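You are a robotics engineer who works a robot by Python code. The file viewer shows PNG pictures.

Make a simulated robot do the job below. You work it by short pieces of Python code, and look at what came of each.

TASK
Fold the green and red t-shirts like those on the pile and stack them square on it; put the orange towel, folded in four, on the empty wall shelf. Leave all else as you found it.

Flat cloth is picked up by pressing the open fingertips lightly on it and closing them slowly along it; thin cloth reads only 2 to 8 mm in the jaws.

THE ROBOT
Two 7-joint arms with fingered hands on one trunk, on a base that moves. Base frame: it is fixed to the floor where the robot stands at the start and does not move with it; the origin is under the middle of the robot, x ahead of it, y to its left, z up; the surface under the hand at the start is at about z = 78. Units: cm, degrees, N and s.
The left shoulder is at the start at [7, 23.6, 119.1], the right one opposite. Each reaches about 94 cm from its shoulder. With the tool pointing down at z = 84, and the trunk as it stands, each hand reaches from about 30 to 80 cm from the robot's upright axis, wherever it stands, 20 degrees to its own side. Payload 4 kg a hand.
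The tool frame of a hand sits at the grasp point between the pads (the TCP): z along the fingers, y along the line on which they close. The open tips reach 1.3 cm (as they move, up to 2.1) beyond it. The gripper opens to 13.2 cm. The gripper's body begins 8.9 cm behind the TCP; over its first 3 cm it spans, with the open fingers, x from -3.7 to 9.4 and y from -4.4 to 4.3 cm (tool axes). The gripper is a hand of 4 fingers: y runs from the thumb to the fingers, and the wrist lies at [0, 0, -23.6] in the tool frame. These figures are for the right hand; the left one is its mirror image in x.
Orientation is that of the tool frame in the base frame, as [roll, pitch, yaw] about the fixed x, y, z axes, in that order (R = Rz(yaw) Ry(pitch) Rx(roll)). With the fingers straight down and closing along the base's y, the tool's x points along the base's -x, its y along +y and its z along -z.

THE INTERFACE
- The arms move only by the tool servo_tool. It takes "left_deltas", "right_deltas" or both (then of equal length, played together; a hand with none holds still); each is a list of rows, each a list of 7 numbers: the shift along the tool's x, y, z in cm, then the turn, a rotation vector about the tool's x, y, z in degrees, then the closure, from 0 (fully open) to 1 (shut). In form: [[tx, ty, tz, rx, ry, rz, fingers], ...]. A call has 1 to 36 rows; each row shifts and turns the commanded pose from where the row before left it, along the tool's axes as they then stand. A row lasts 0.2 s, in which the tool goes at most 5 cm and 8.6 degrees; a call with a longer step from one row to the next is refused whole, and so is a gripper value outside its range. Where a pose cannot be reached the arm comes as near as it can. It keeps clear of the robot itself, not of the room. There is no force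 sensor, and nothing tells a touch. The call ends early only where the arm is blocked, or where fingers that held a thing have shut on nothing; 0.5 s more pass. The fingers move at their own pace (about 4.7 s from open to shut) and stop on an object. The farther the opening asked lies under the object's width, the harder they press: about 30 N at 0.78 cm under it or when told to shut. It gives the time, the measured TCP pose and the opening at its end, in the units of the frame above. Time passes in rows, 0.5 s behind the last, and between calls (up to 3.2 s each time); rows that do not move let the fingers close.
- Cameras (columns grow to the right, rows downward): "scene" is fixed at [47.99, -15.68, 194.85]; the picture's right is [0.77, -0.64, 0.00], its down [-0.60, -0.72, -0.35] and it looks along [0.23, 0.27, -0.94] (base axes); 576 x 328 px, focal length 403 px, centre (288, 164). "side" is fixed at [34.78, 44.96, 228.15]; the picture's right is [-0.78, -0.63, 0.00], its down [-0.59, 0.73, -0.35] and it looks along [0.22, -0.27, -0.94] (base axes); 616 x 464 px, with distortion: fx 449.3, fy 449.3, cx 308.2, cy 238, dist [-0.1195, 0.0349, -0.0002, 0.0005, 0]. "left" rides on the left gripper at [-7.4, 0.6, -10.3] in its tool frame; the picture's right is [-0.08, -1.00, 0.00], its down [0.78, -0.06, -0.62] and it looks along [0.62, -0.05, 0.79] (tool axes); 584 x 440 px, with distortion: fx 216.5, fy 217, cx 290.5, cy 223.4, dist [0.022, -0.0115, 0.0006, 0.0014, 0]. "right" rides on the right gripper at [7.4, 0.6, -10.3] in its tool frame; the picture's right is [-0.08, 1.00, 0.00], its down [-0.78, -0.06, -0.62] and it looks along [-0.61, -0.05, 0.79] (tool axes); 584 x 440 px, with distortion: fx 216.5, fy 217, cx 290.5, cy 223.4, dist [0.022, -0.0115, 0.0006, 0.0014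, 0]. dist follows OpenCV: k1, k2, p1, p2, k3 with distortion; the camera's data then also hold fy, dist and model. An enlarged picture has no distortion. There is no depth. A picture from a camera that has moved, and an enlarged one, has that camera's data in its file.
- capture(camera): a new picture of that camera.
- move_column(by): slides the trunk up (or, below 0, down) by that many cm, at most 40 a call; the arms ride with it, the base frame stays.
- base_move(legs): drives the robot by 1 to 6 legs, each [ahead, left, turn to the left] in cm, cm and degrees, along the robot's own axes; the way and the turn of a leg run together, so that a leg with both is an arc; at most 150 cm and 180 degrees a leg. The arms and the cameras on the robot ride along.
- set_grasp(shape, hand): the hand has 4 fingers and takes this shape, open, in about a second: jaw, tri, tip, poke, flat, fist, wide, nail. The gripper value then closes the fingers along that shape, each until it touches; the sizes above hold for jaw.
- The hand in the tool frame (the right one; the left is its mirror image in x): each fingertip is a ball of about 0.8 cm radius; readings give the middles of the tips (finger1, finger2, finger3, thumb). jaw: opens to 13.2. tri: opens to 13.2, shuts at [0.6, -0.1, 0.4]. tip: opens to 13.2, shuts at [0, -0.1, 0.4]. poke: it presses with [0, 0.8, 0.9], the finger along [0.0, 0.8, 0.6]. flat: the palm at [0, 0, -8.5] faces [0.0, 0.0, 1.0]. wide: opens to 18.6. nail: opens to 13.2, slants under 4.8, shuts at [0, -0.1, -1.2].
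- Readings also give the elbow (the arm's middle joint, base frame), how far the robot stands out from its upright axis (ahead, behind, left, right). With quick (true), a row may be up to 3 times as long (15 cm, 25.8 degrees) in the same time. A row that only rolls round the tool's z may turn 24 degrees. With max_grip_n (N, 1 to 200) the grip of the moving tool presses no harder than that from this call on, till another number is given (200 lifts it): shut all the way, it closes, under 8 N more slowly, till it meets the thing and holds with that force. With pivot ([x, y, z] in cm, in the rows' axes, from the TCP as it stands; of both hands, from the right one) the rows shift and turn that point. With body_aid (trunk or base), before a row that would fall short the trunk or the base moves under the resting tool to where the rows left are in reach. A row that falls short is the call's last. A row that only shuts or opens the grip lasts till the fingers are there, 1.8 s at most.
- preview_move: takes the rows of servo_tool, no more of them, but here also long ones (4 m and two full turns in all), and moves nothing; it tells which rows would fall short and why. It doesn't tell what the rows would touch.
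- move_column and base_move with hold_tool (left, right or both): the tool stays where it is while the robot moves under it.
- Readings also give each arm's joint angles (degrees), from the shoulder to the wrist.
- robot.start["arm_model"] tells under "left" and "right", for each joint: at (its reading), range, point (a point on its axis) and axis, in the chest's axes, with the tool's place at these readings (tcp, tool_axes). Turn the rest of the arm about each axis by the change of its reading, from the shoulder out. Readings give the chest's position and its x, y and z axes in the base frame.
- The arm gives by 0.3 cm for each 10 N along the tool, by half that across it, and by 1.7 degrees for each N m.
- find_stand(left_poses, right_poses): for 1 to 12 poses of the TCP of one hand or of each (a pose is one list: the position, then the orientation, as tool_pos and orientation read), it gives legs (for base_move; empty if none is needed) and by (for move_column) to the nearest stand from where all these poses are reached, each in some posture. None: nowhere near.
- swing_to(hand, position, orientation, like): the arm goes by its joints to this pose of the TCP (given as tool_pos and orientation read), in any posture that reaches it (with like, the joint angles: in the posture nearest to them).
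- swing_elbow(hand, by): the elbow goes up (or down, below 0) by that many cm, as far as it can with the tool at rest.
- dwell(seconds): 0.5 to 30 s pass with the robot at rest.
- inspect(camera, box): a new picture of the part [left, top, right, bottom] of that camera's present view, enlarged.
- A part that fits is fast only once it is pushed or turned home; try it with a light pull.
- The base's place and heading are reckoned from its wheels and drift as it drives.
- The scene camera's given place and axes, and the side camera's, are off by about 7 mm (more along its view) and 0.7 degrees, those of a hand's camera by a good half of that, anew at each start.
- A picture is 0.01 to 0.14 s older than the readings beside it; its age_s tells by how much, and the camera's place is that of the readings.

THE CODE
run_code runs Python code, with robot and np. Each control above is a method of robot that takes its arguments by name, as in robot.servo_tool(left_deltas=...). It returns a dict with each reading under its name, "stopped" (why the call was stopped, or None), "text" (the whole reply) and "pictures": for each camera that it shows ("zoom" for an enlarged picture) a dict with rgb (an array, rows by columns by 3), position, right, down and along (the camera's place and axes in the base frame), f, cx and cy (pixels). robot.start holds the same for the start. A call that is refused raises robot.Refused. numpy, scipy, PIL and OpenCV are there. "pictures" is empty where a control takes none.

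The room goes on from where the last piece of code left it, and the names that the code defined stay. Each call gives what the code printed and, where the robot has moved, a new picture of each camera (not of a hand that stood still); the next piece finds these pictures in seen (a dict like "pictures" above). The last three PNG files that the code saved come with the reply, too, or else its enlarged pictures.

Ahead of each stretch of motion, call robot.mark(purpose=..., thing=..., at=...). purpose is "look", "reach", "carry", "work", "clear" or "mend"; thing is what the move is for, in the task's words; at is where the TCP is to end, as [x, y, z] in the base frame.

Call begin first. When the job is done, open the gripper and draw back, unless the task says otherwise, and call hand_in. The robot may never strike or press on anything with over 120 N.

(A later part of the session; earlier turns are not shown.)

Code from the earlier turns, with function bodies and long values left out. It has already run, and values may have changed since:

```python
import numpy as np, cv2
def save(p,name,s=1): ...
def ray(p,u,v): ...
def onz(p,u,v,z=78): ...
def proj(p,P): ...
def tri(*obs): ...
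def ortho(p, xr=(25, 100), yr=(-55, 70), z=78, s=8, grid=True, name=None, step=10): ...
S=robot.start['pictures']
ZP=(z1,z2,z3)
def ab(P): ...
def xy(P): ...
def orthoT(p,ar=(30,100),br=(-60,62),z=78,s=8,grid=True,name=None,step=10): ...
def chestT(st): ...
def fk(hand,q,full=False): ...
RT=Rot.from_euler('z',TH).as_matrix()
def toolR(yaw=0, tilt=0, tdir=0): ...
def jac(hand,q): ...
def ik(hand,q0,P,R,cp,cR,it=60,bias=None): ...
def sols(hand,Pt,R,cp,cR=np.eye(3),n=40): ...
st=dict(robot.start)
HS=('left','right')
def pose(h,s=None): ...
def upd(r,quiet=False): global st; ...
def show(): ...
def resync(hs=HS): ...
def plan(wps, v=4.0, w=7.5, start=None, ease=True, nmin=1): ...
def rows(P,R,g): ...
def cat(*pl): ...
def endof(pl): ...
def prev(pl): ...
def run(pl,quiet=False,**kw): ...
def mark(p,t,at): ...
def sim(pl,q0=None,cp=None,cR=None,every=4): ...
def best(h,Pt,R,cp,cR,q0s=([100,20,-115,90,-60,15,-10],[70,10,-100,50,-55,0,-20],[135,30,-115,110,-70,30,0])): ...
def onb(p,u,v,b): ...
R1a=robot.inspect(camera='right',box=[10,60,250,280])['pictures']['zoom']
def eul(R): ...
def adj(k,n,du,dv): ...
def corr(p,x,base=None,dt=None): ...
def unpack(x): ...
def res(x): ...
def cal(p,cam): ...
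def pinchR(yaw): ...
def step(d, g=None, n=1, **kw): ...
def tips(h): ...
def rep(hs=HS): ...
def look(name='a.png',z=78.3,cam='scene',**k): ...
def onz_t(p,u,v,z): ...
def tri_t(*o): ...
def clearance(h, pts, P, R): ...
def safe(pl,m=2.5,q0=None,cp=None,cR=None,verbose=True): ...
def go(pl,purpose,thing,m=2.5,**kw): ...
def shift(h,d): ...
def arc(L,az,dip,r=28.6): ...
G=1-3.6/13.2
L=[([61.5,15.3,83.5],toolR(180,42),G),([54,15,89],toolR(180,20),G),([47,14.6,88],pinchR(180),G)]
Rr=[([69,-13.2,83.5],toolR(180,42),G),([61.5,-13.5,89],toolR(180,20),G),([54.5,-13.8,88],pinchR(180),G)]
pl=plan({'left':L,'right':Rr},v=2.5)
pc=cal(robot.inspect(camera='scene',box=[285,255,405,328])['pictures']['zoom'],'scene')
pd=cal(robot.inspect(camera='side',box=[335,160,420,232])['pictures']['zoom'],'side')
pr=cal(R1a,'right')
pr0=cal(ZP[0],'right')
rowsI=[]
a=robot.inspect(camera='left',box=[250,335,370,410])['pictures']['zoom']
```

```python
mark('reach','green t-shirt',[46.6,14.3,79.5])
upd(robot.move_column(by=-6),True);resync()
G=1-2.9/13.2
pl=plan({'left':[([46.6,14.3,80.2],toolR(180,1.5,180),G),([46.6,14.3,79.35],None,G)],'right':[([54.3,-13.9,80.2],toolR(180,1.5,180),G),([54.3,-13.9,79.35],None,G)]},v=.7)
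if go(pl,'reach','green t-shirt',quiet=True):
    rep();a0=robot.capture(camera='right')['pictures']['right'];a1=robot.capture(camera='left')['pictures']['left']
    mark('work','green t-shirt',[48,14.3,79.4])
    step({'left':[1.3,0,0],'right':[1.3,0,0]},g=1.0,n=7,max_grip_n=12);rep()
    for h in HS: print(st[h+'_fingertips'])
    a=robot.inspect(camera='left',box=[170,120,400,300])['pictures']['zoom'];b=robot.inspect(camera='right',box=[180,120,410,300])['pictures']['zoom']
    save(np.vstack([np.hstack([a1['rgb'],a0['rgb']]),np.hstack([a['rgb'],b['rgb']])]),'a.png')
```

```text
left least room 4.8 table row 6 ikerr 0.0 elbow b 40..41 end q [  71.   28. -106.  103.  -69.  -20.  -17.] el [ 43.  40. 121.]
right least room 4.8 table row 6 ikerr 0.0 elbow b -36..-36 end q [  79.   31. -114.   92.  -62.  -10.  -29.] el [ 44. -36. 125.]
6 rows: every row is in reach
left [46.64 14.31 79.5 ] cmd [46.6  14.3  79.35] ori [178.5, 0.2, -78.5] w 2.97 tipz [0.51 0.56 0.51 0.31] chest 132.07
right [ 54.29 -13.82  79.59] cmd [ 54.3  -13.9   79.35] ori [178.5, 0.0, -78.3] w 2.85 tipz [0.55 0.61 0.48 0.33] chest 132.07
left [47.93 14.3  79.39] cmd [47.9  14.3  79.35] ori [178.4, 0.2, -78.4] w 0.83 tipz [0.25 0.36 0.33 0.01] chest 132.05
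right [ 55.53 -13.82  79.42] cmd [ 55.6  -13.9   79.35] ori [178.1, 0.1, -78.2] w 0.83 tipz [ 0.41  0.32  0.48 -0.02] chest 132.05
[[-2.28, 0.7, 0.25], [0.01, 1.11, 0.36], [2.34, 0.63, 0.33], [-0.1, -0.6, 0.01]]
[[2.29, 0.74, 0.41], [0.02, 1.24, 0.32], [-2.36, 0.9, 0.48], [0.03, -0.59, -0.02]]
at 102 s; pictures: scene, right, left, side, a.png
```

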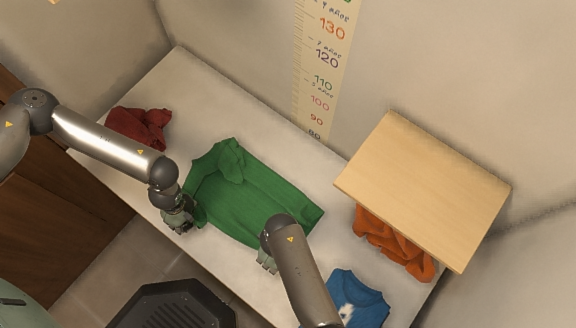

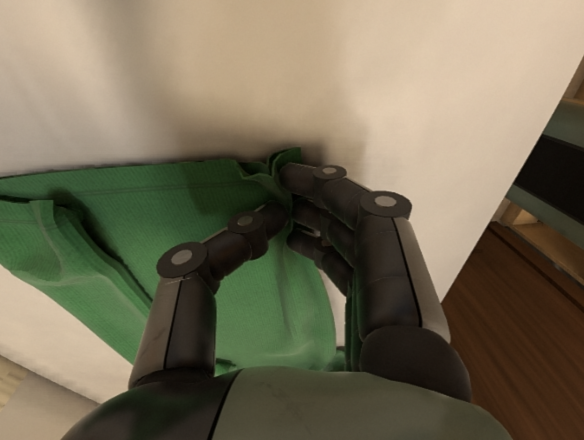

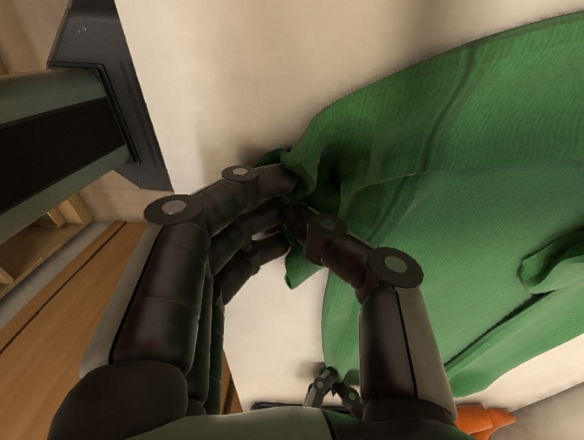

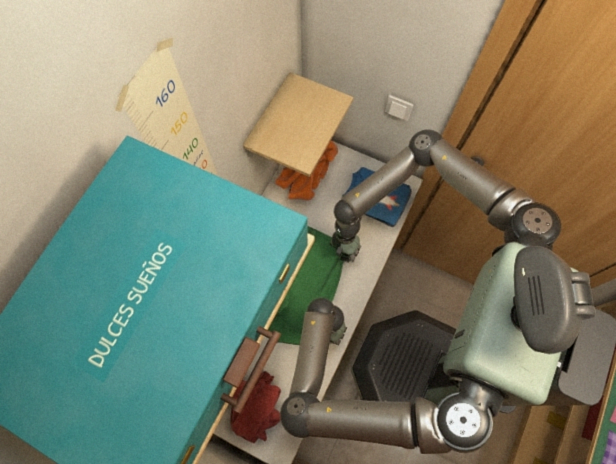

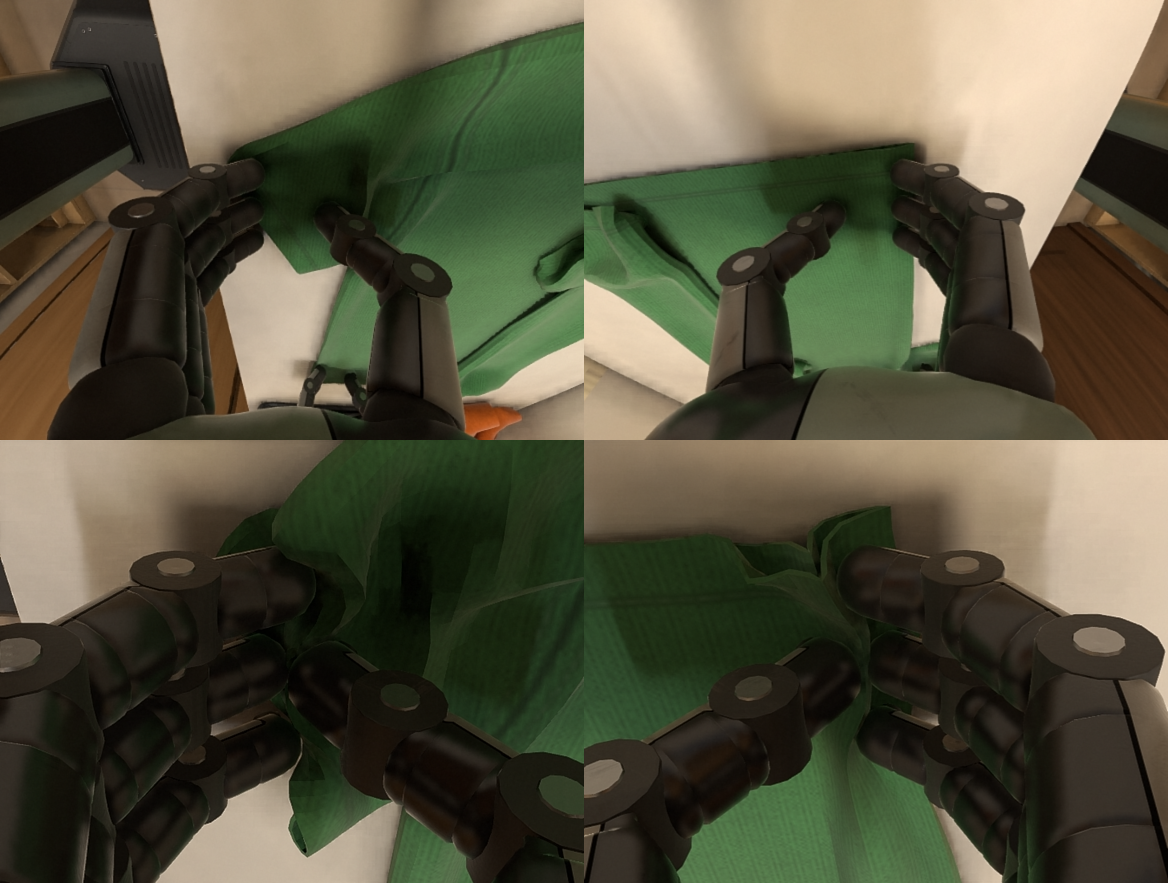

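```python
L=[([49.3,14.1,84],toolR(180)),([56.5,14,87.8],toolR(180,3,180)),([63.5,14.1,85.8],toolR(180,6,180)),([67.3,14.3,82],toolR(180,8,180))]
Rr=[([55.9,-13.8,80.9],toolR(180,4,180)),([57.8,-13.8,82],toolR(180,12,180)),([59.8,-13.8,82],toolR(180,20,180)),([61,-13.9,81.4],toolR(180,25,180))]
pl=plan({'left':L,'right':Rr},v=2)
if go(pl,'work','green t-shirt'):
    for h in HS: print(st[h+'_fingertips'])
    b=robot.inspect(camera='scene',box=[140,100,350,290])['pictures']['zoom']
    c=robot.inspect(camera='side',box=[260,220,410,390])['pictures']['zoom']
    i1=orthoT(cal(b,'scene'),(45,82),(-25,32),z=78.6,s=10,step=5);i2=orthoT(cal(c,'side'),(45,82),(-25,32),z=78.6,s=10,step=5)
    i3=orthoT(cal(robot.capture(camera='left')['pictures']['left'],'left'),(45,82),(-25,32),z=78.6,s=10,step=5);i4=orthoT(cal(robot.capture(camera='right')['pictures']['right'],'right'),(45,82),(-25,32),z=78.6,s=10,step=5)
    save(np.vstack([np.hstack([i1,i2]),np.hstack([i3,i4])]),'a.png')
```

```text
left least room 6.0 table row 1 ikerr 0.0 elbow b 24..40 end q [  77.    1. -111.   33.  -74.   15.  -55.] el [ 47.  24. 123.]
right least room 1.8 wallshelf row 10 ikerr 0.0 elbow b -35..-16 end q [  76.   -5. -143.   24.  -76.   53.  -60.] el [ 46. -16. 121.]
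14 rows: every row is in reach
NOT RUN
at 102 s; pictures: scene, side
```

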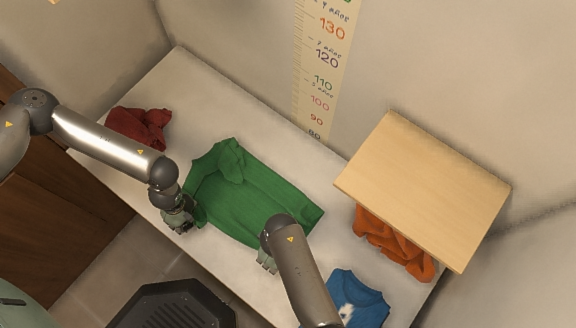

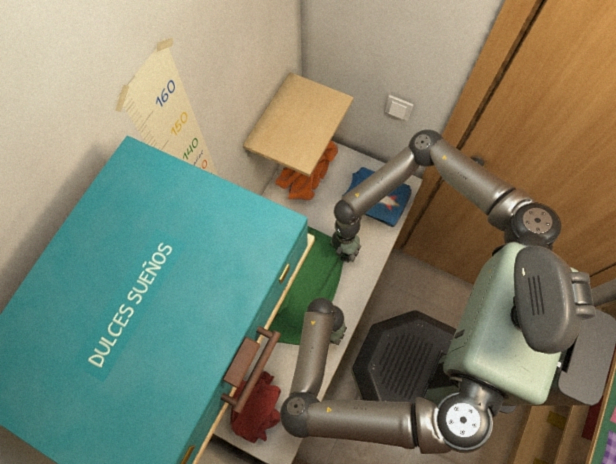

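```python
def quad(ar=(45,82),br=(-25,32),z=78.6,s=10,name='a.png',hands=True):
    C=[xy(np.array([x,y,z])) for x in ar for y in br];ims=[];Z={}
    for cam in ('scene','side'):
        p=cal(S[cam],cam);uv=proj(p,np.array(C));H,W=p['rgb'].shape[:2]
        bx=[int(max(0,uv[:,0].min()-3)),int(max(0,uv[:,1].min()-3)),int(min(W,uv[:,0].max()+3)),int(min(H,uv[:,1].max()+3))]
        Z[cam]=cal(robot.inspect(camera=cam,box=bx)['pictures']['zoom'],cam);ims.append(orthoT(Z[cam],ar,br,z=z,s=s,step=5))
    o=np.hstack(ims)
    if hands:
        for h in HS: Z[h]=cal(robot.capture(camera=h)['pictures'][h],h)
        o=np.vstack([o,np.hstack([orthoT(Z[h],ar,br,z=z,s=s,step=5) for h in HS])])
    save(o,name);return Z
L=[([49.3,14.1,84],toolR(180)),([56.5,14,87.8],toolR(180)),([63.5,14.1,85.8],toolR(180)),([67.3,14.3,82],toolR(180))]
Rr=[([55.9,-13.8,80.9],toolR(180,3,180)),([57.8,-13.8,82],toolR(180,6,180)),([59.8,-13.8,82],toolR(180,9,180)),([61,-13.9,81.4],toolR(180,10,180))]
pl=plan({'left':L,'right':Rr},v=2)
if go(pl,'work','green t-shirt'):
    for h in HS: print(st[h+'_fingertips'])
    Z=quad()
```

```text
left least room 6.0 table row 1 ikerr 0.0 elbow b 31..40 end q [  78.   12. -106.   56.  -68.    0.  -45.] el [ 47.  31. 124.]
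right least room 2.1 wallshelf row 14 ikerr 0.0 elbow b -35..-29 end q [  81.   19. -114.   66.  -69.   10.  -42.] el [ 46. -29. 125.]
14 rows: every row is in reach
NOT RUN
at 102 s; pictures: scene, side
```

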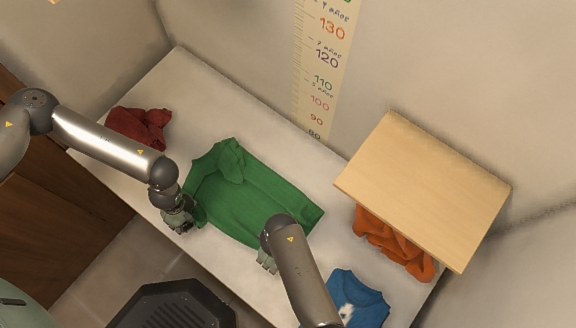

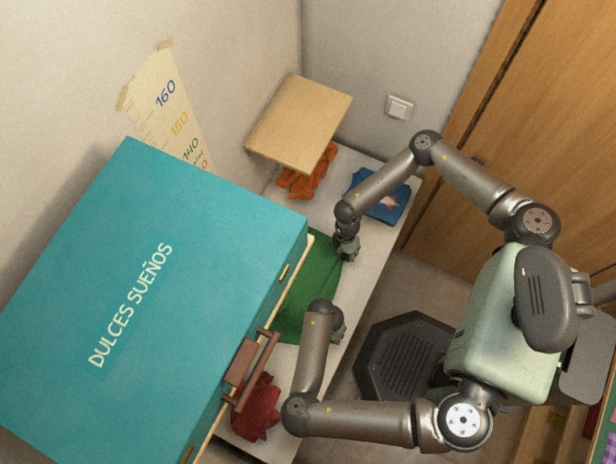

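```python
Rr=[([55.9,-13.8,80.9],toolR(180)),([57.8,-13.8,82],toolR(180)),([59.8,-13.8,82],toolR(180)),([61,-13.9,81.4],toolR(180))]
pl=plan({'left':L,'right':Rr},v=2)
if go(pl,'work','green t-shirt'):
    for h in HS: print(st[h+'_fingertips'])
    Z=quad()
```

```text
left least room 6.0 table row 1 ikerr 0.0 elbow b 31..40 end q [  78.   12. -106.   56.  -68.    0.  -45.] el [ 47.  31. 124.]
right least room 5.0 wallshelf row 14 ikerr 0.0 elbow b -36..-33 end q [  81.   26. -112.   80.  -63.   -4.  -35.] el [ 45. -33. 126.]
14 rows: every row is in reach
left P [67.37 14.23 81.95] cmd [67.3 14.3 82. ] z [-0.  0. -1.] y [-1.  0.  0.] w 0.0 q [  81.   11. -113.   59.  -65.    5.  -40.] el [ 47.  31. 125.]
right P [ 61.04 -13.86  81.31] cmd [ 61.  -13.9  81.4] z [-0.01 -0.   -1.  ] y [-1.    0.    0.01] w 0.12 q [  81.   27. -112.   82.  -64.   -4.  -34.] el [ 45. -33. 126.]
t 105.2 chest [6.01, 4.35, 131.75] base [5.57, 4.4, 12.2] out [66.0, 29.0, 36.0, 45.0]
[[-2.33, 0.17, 0.24], [-0.01, 1.17, 0.59], [2.32, 0.16, 0.38], [0.05, -0.34, 0.1]]
[[2.19, 0.23, 0.24], [0.05, 1.26, 0.69], [-2.28, 0.37, 0.36], [-0.03, -0.5, 0.12]]
at 105 s; pictures: scene, right, left, side, a.png
```

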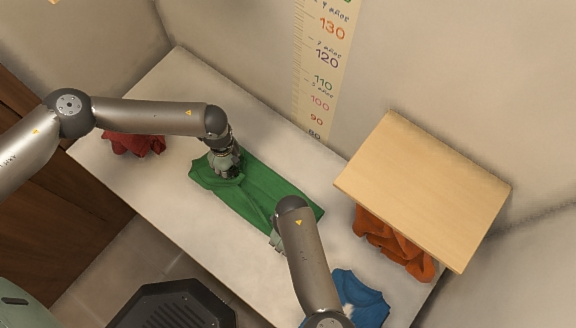

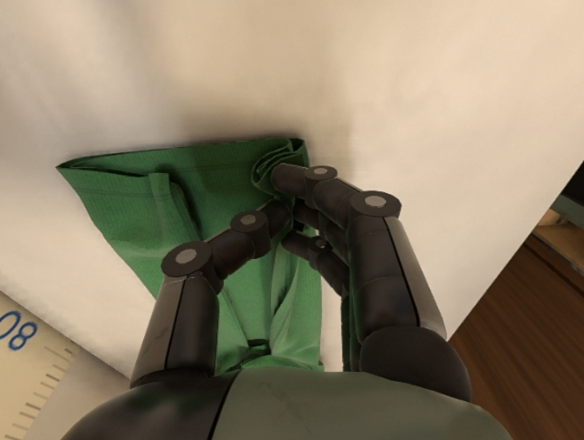

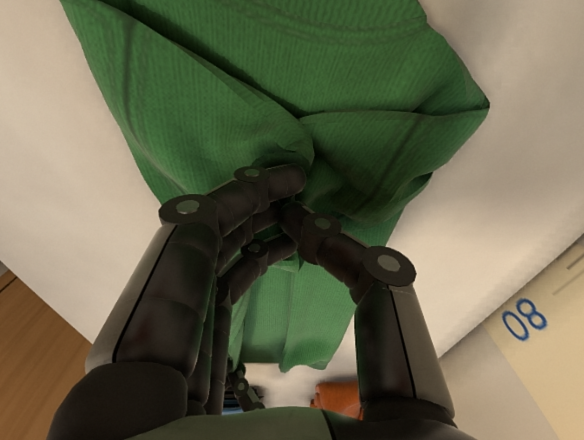

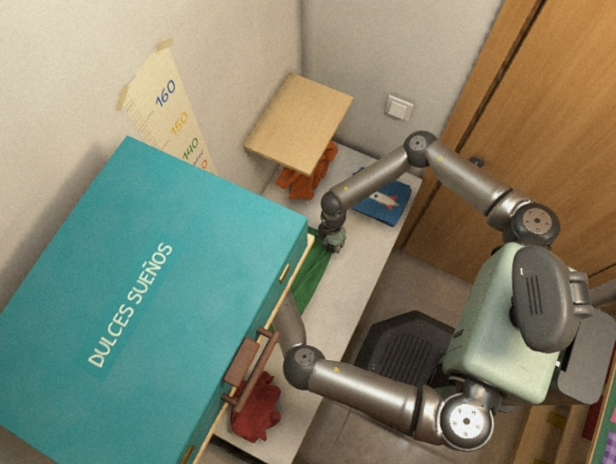

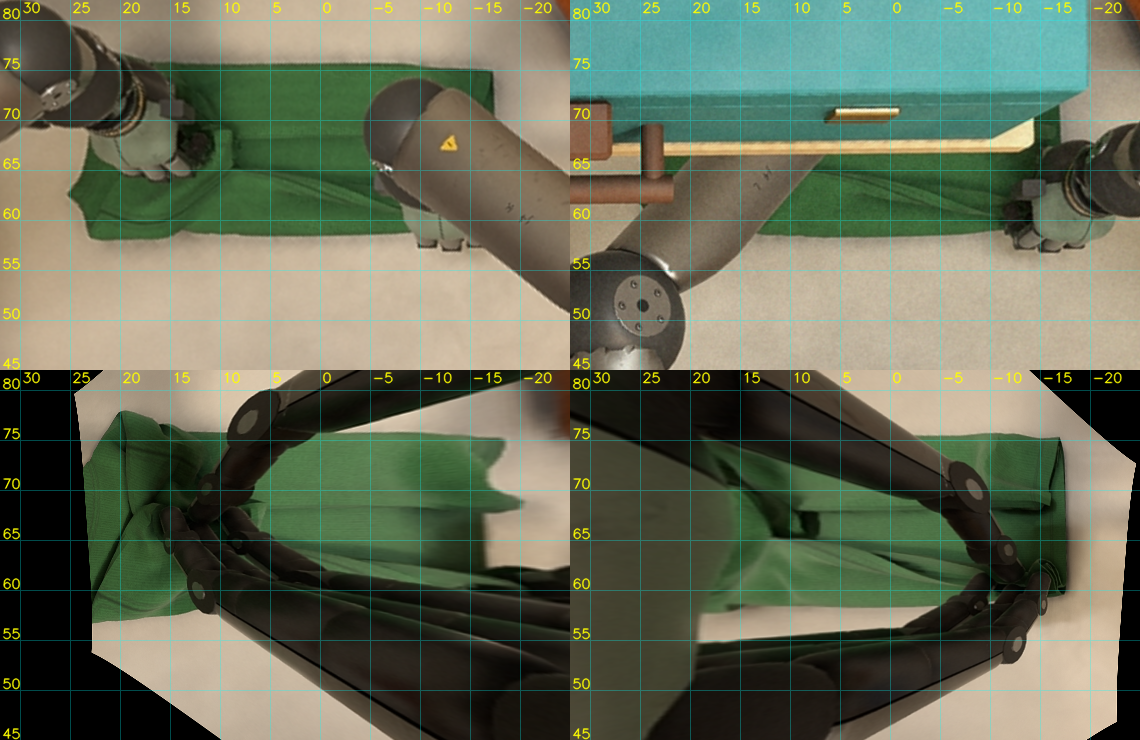

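```python
G=1-4/13.2
p1=plan({'left':[([69.2,14.3,81.9],toolR(180,8),G)],'right':[([63,-13.9,81],toolR(180,8),G)]},nmin=7,ease=False)
p2=plan({'left':[([73.5,14.3,81.6],toolR(180,18)),([74,15,87],toolR(180,20))],'right':[([68,-13.9,80.8],toolR(180,20)),([68,-13,86],toolR(180,24))]},v=1.6,start=endof(p1))
pl=cat(p1,p2)
if go(pl,'clear','green t-shirt'):
    Z=quad()
```

```text
left least room 6.7 table row 11 ikerr 0.0 elbow b 31..35 end q [  86.   19. -113.   73.  -54.  -13.  -36.] el [ 47.  35. 128.]
right least room 5.1 wallshelf row 1 ikerr 0.0 elbow b -36..-34 end q [  84.   32. -112.   93.  -52.  -27.  -33.] el [ 44. -36. 127.]
15 rows: every row is in reach
left P [74.1  14.87 86.97] cmd [74. 15. 87.] z [ 0.34 -0.   -0.94] y [-0.94  0.01 -0.34] w 4.0 q [  85.   18. -112.   72.  -55.  -14.  -36.] el [ 47.  35. 128.]
right P [ 68.07 -12.92  85.86] cmd [ 68. -13.  86.] z [ 0.4   0.   -0.92] y [-0.92 -0.   -0.4 ] w 4.03 q [  84.   32. -112.   93.  -52.  -27.  -33.] el [ 44. -36. 128.]
t 108.7 chest [6.0, 4.35, 132.03] base [5.57, 4.4, 12.2] out [73.0, 29.0, 40.0, 47.0]
at 109 s; pictures: scene, right, left, side, a.png
```

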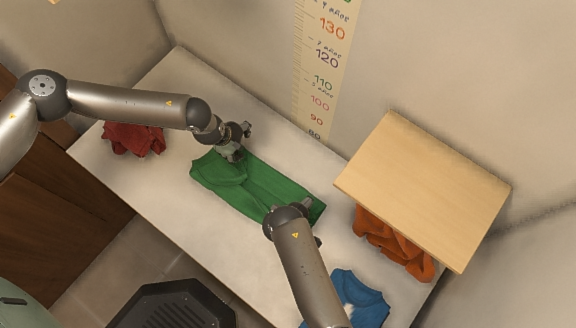

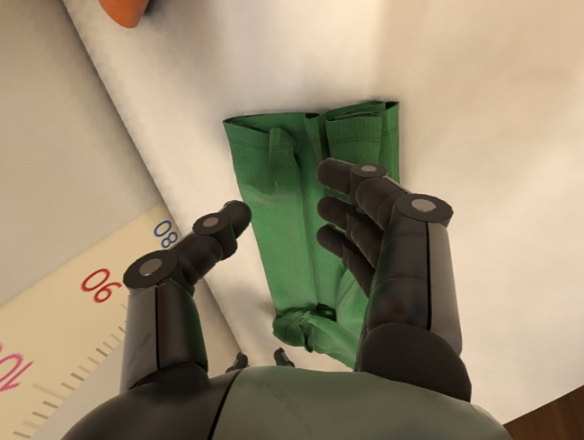

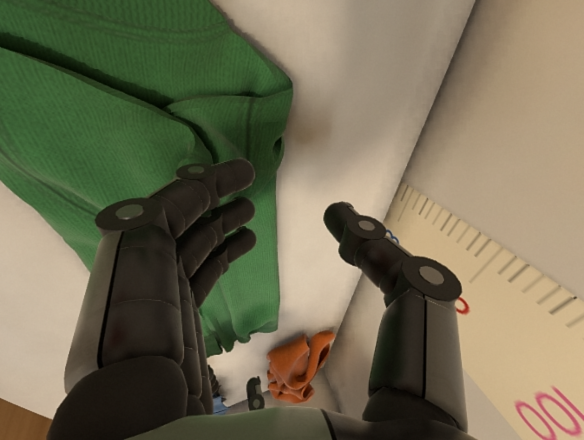

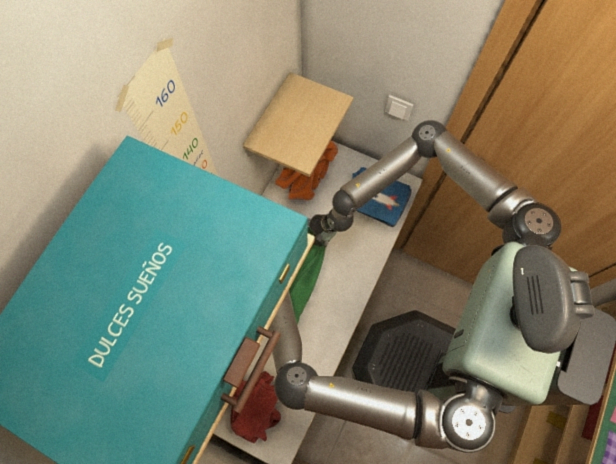

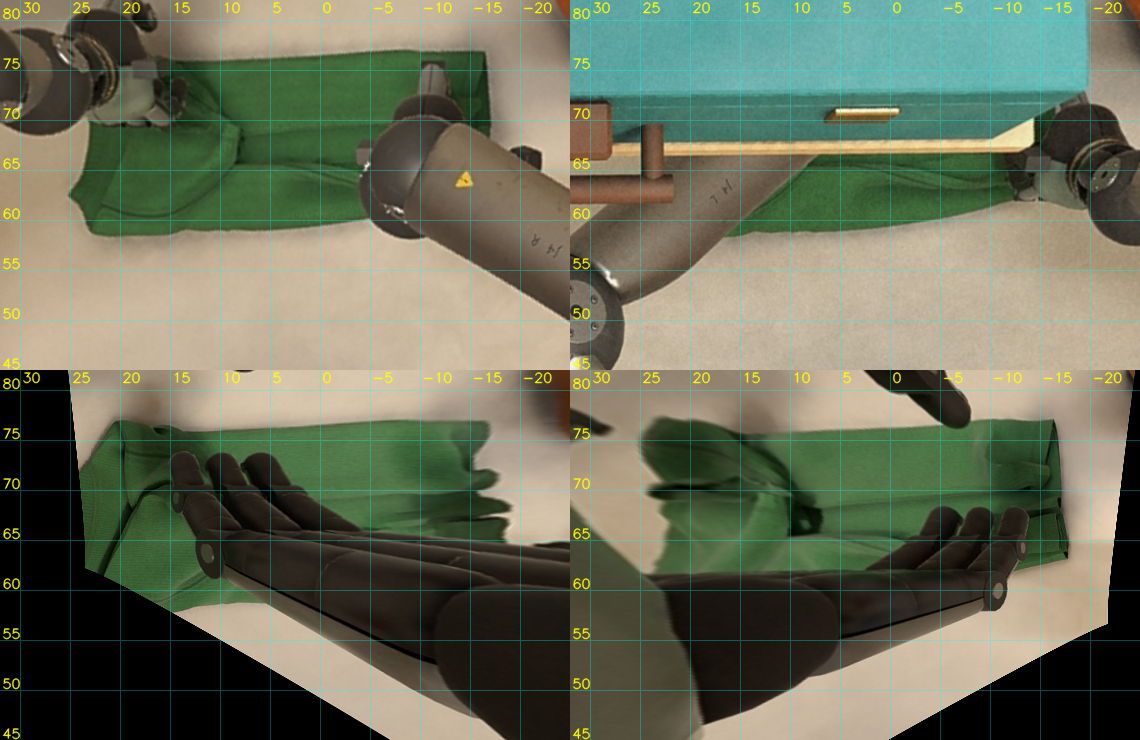

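```python
def bright(p,g=.7): return np.clip((p['rgb']/255.)**g*280,0,255).astype(np.uint8)
a=robot.inspect(camera='right',box=[210,80,420,220])['pictures']['zoom'];save(bright(a),'a.png',1.7)
b=robot.inspect(camera='scene',box=[180,135,270,205])['pictures']['zoom'];save(bright(b),'b.png',1.7)
c=robot.inspect(camera='left',box=[0,0,320,240])['pictures']['zoom'];save(bright(c),'c.png',1.5)
```

```text
at 109 s; pictures: a.png, b.png, c.png
```

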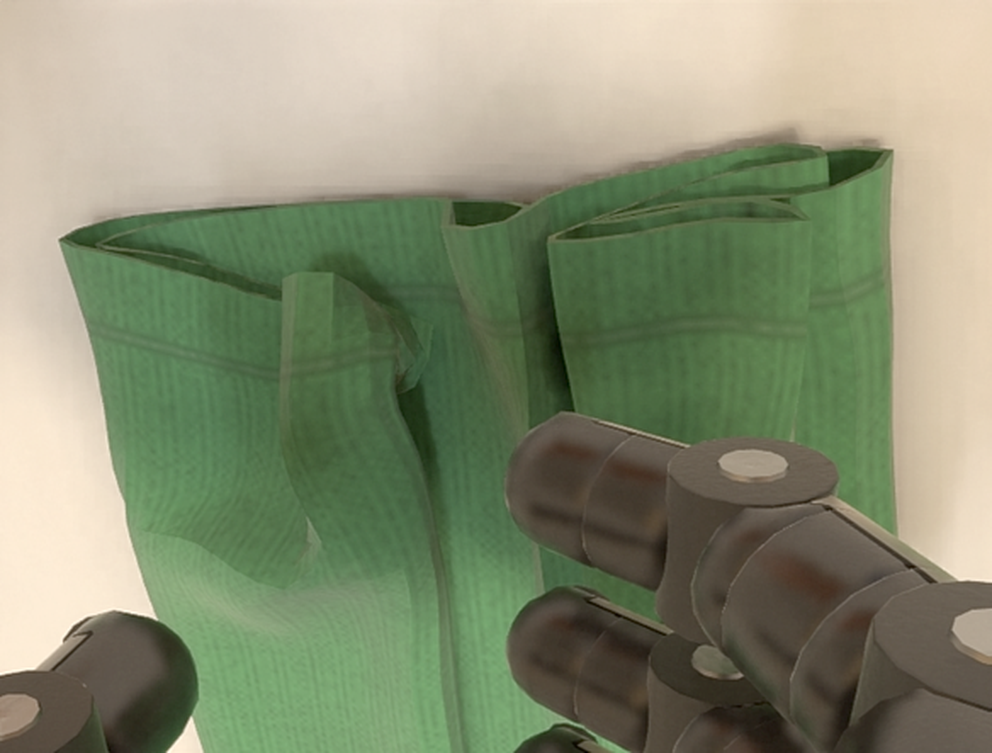

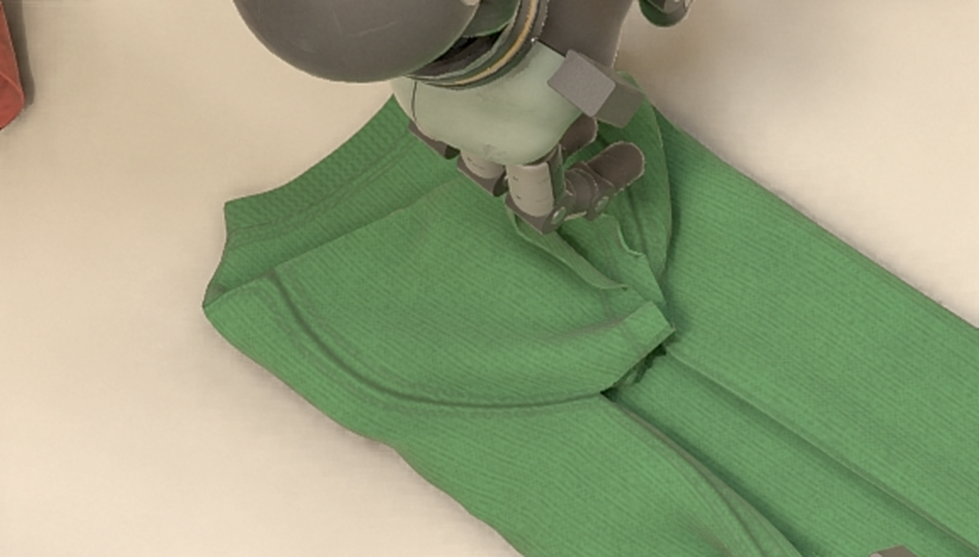

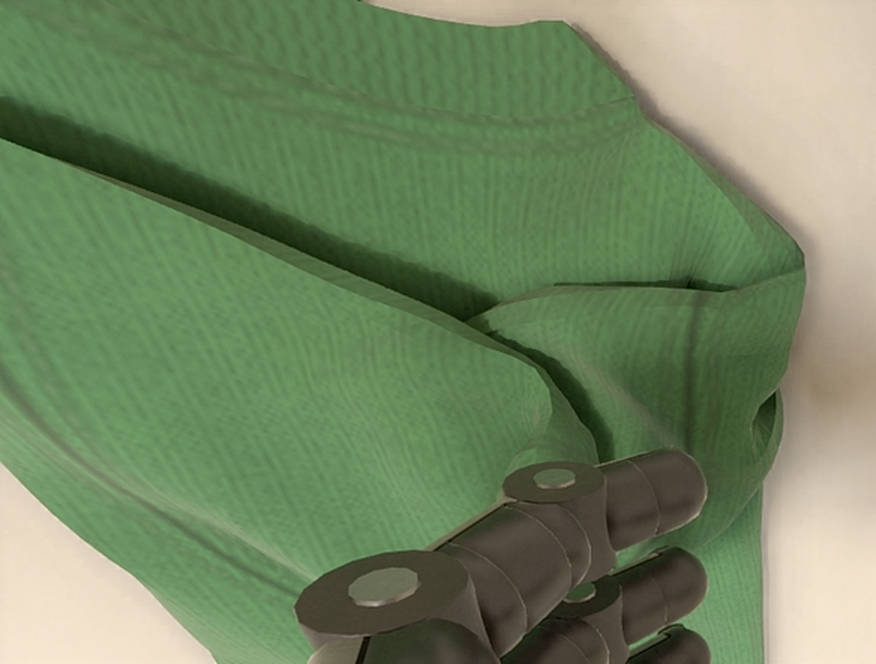

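```python
def tipoff(h,R,w):
    # offset from the TCP to the lowest point of the middle fingertip, table axes
    return (RT.T@R)@np.array([0,w/2+.78,.5])+np.array([0,0,-.8])
RL=toolR(270,14,90);RR=toolR(180,20)
PLp=np.array([70.8,21.7,78.3])-tipoff('left',RL,1.5);PRp=np.array([66,2,78.5])-tipoff('right',RR,4)
print(PLp,PRp)
pl=plan({'left':[([72.5,21,86],toolR(235,12,45),1-2.5/13.2),(PLp+[0,0,2],RL,1-1.5/13.2)],'right':[([68,-4,86],RR),(PRp+[0,0,2],RR)]},v=3)
if go(pl,'reach','green t-shirt'):
    a=robot.inspect(camera='left',box=[150,60,450,300])['pictures']['zoom'];save(bright(a),'b.png',1.5)
    for h in HS: print(tips(h))
    Z=quad((52,82),(0,35),s=15)
```

```text
[70.8  23.06 79.96] [68.44  2.   80.72]
left least room 7.2 table row 14 ikerr 0.0 elbow b 26..35 end q [ 74.   5. -99.  32. -77. -12.  29.] el [ 47.  26. 122.]
right least room 7.7 table row 14 ikerr 0.0 elbow b -36..-22 end q [  79.    7. -110.   71.  -58.  -22.  -27.] el [ 47. -22. 124.]
14 rows: every row is in reach
left P [70.88 23.11 81.89] cmd [70.8  23.06 81.96] z [ 0.    0.25 -0.97] y [-0.   -0.97 -0.25] w 1.56 q [ 74.   6. -99.  34. -78. -13.  30.] el [ 46.  27. 122.]
right P [68.48  2.08 82.64] cmd [68.44  2.   82.72] z [ 0.34 -0.   -0.94] y [-0.94 -0.   -0.34] w 4.03 q [  79.    7. -110.   71.  -58.  -22.  -26.] el [ 47. -22. 124.]
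t 112.8 chest [5.98, 4.43, 132.02] base [5.57, 4.4, 12.2] out [71.0, 29.0, 31.0, 33.0]
[[68.56 21.75 80.98]
 [70.84 21.67 80.97]
 [73.14 21.82 81.05]
 [70.88 24.84 82.05]]
[[65.98 -0.15 81.29]
 [66.09  2.02 81.28]
 [65.98  4.45 81.21]
 [71.36  2.04 83.26]]
at 113 s; pictures: scene, right, left, side, b.png, a.png
```

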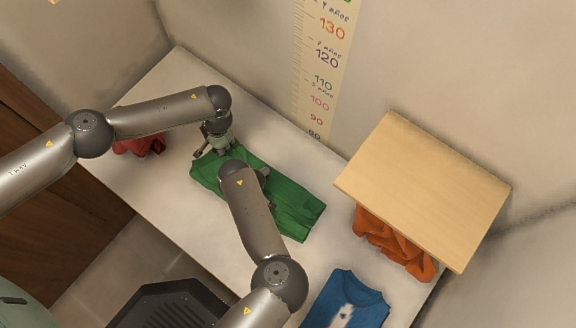

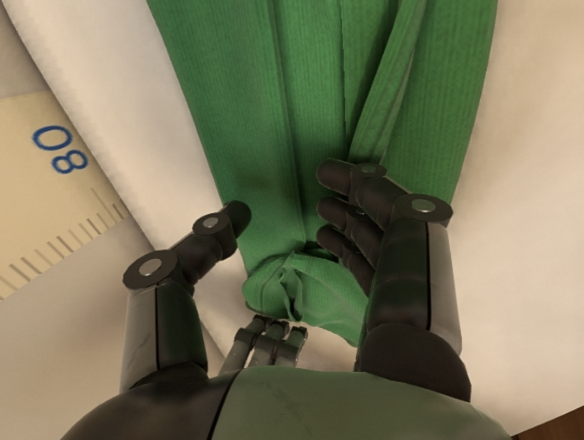

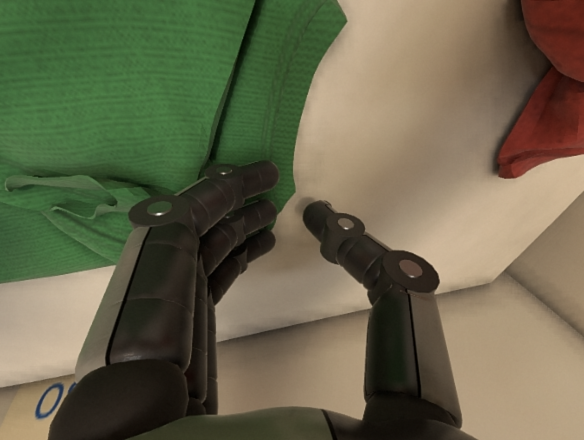

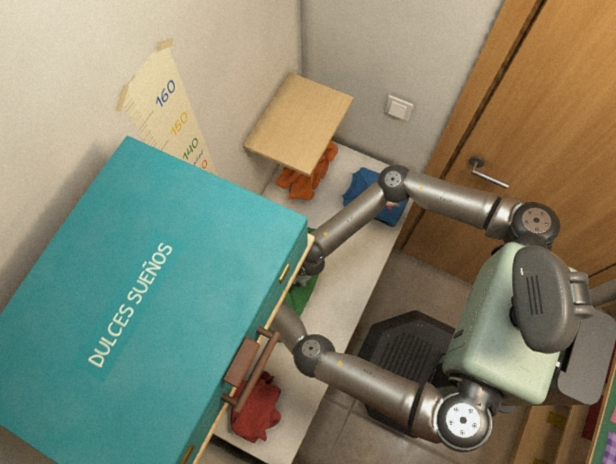

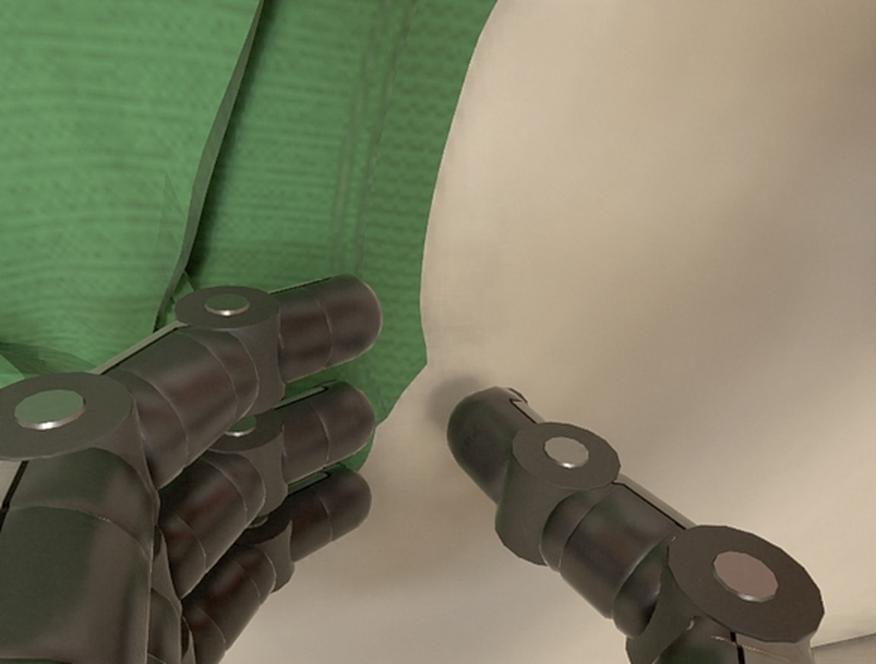

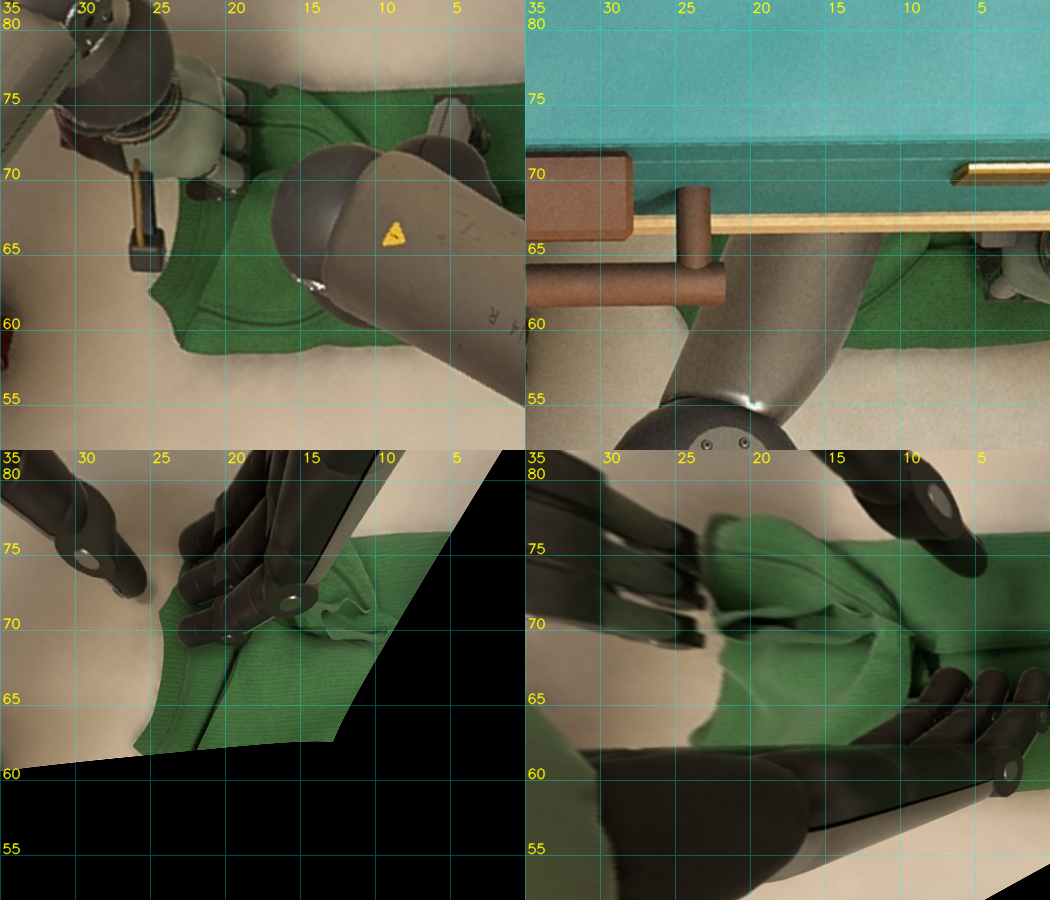

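```python
mark('work','green t-shirt',[70.8,28,79.8])
step({'left':[0,.4,-2.15],'right':[0,0,-2.2]},n=3);rep()
step({'left':[0,4.6,0]},n=5);rep()
Z=quad((52,82),(0,35),s=15)
```

```text
left [70.99 23.32 79.93] cmd [70.8  23.46 79.81] ori [-165.9, -0.2, 11.6] w 1.56 tipz [0.55 0.41 0.5  0.27] chest 132.02
right [68.48  2.05 80.48] cmd [68.44  2.   80.52] ori [-160.1, -0.1, -78.0] w 4.03 tipz [0.42 0.47 0.49 0.4 ] chest 132.02
left [71.01 27.71 80.02] cmd [70.8  28.06 79.81] ori [-166.1, -0.2, 11.5] w 1.54 tipz [0.52 0.56 0.58 0.27] chest 132.0
right [68.48  2.06 80.49] cmd [68.44  2.   80.52] ori [-160.1, -0.1, -78.1] w 3.91 tipz [0.42 0.47 0.59 0.4 ] chest 132.0
at 116 s; pictures: scene, right, left, side, a.png
```

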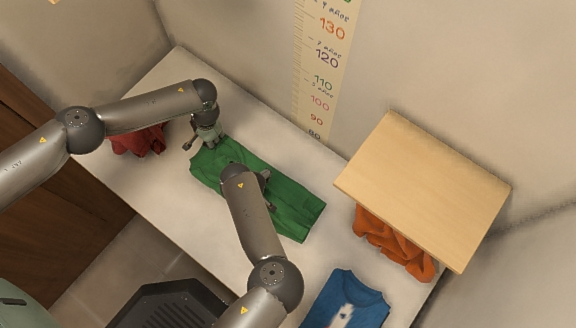

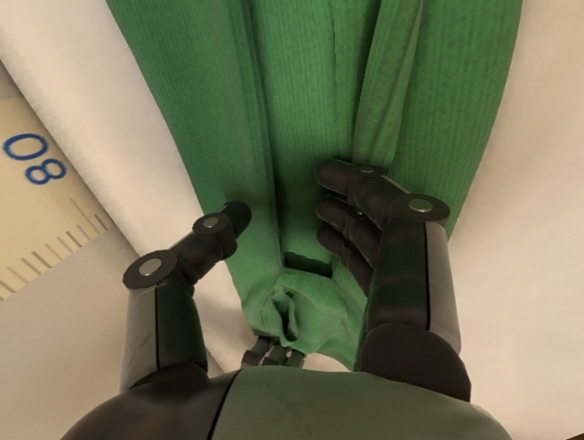

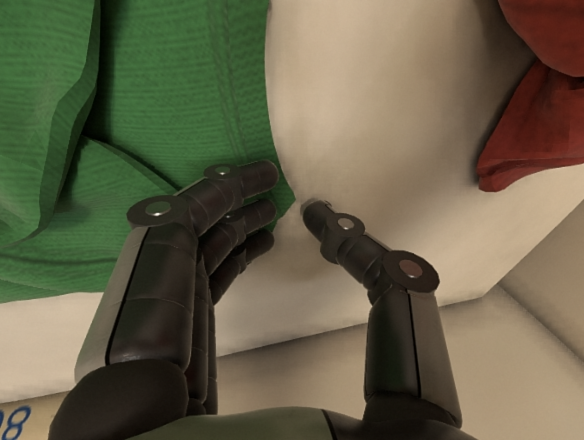

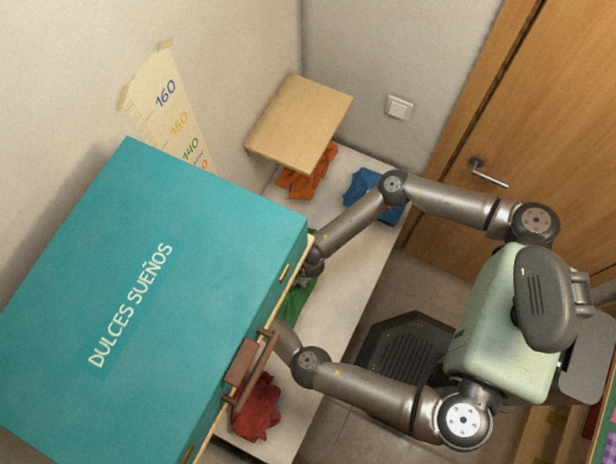

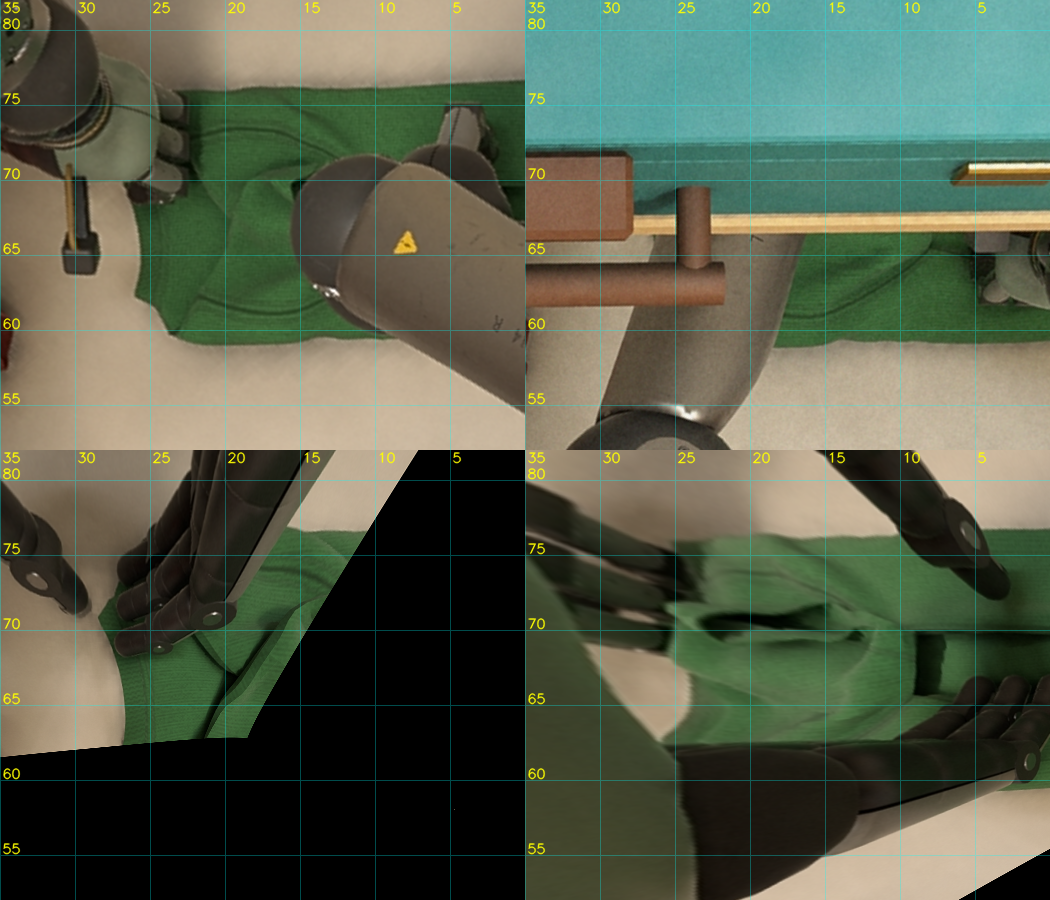

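```python
pl=plan({'left':[([70.5,29,79.8],),([69.3,32.2,79.8],)],'right':[([68,1.5,85],),([60,-12,97],toolR(140,15))]},v=3.5)
if go(pl,'work','green t-shirt',quiet=True):
    G=1-3.3/13.2
    pl=plan({'left':[([68,30,87],toolR(270,10,90)),([65,12,94],toolR(270,8),G),([65,-5,94],toolR(270,8),G)],'right':[([55,-17,98],toolR(120,10)),([50,-21,100],toolR(100,5)),([48,-23,100],toolR(90))]},v=3.5)
    if go(pl,'reach','green t-shirt'):
        Z=quad((52,82),(-20,38),s=10)
```

```text
left least room 5.1 table row 2 ikerr 0.0 elbow b 30..35 end q [ 72.  18. -99.  42. -74. -14.  26.] el [ 45.  35. 121.]
right least room 7.4 table row 1 ikerr 0.0 elbow b -39..-22 end q [ 87.  36. -94. 109. -81. -19.  22.] el [ 43. -39. 130.]
8 rows: every row is in reach
left least room 6.5 table row 1 ikerr 0.0 elbow b 20..40 end q [ 83.  -6. -91.  58. -82. -13.  63.] el [ 47.  20. 128.]
right least room 1.5 rightwall row 15 ikerr 0.0 elbow b -48..-39 end q [ 101.   56. -105.  126.  -82.    2.   70.] el [ 35. -48. 135.]
15 rows: every row is in reach
NOT RUN
at 118 s; pictures: scene, right, left, side
```

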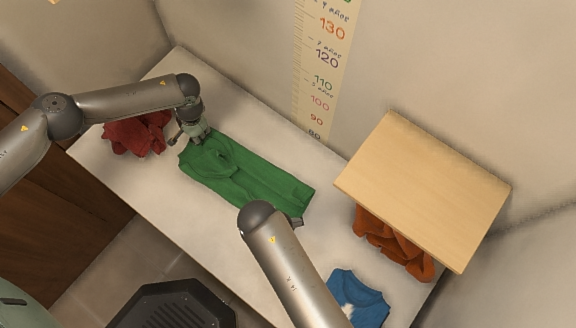

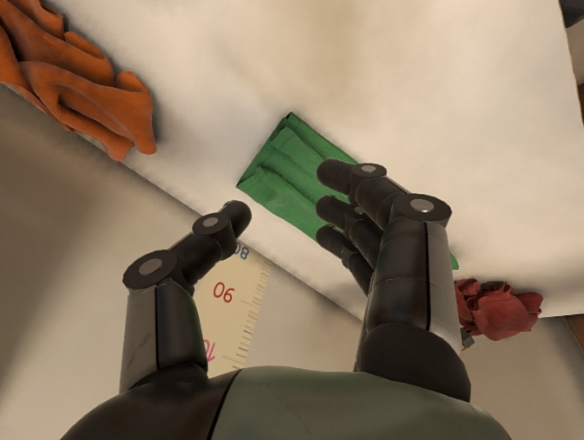

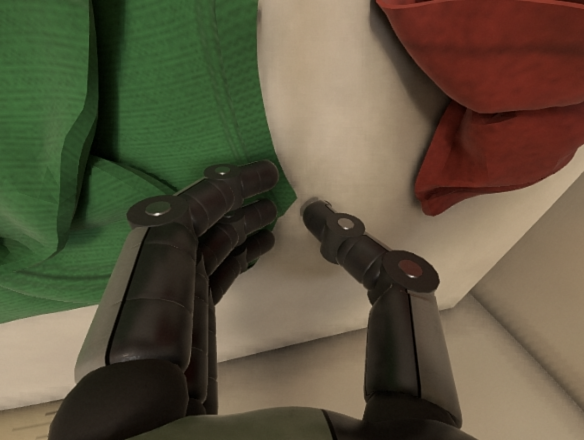

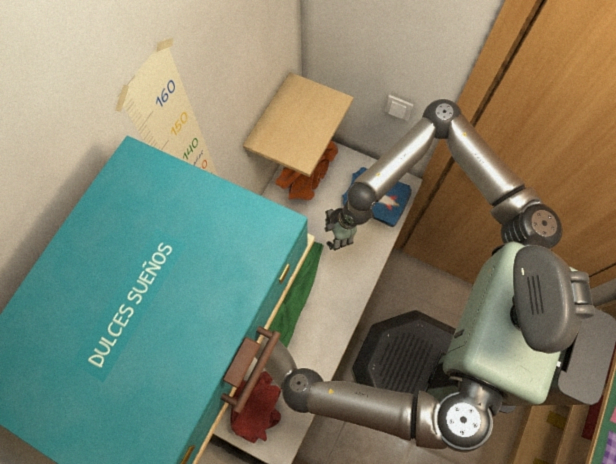

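```python
G=1-3.3/13.2
pl=plan({'left':[([68,30,87],toolR(270,10,90)),([66,12,94],toolR(270,8),G),([66,-5,94],toolR(270,10),G)],'right':[([55,-11,99],toolR(125,10)),([50,-10,102],toolR(110,5)),([46,-10,104],toolR(100))]},v=3.5)
if go(pl,'reach','green t-shirt'):
    Z=quad((52,82),(-20,38),s=10)
```

```text
left least room 7.0 table row 1 ikerr 0.0 elbow b 20..40 end q [ 83.  -6. -91.  57. -81. -15.  62.] el [ 47.  20. 128.]
right least room 11.2 rightwall row 14 ikerr 0.0 elbow b -38..-38 end q [102.  35. -97. 129. -84.   8.  83.] el [ 43. -38. 138.]
14 rows: every row is in reach
left P [65.96 -5.11 93.89] cmd [66. -5. 94.] z [ 0.17  0.   -0.99] y [-0.   -1.   -0.01] w 3.31 q [  89.   -8. -104.   61.  -74.   -3.   69.] el [ 47.  19. 131.]
right P [ 46.12 -10.04 103.96] cmd [ 46. -10. 104.] z [-0. -0. -1.] y [-0.18  0.98 -0.  ] w 3.98 q [ 115.   33. -112.  130.  -71.   11.   85.] el [ 42. -37. 144.]
t 122.5 chest [5.98, 4.22, 132.11] base [5.57, 4.4, 12.2] out [63.0, 29.0, 30.0, 47.0]
at 123 s; pictures: scene, right, left, side, a.png
```

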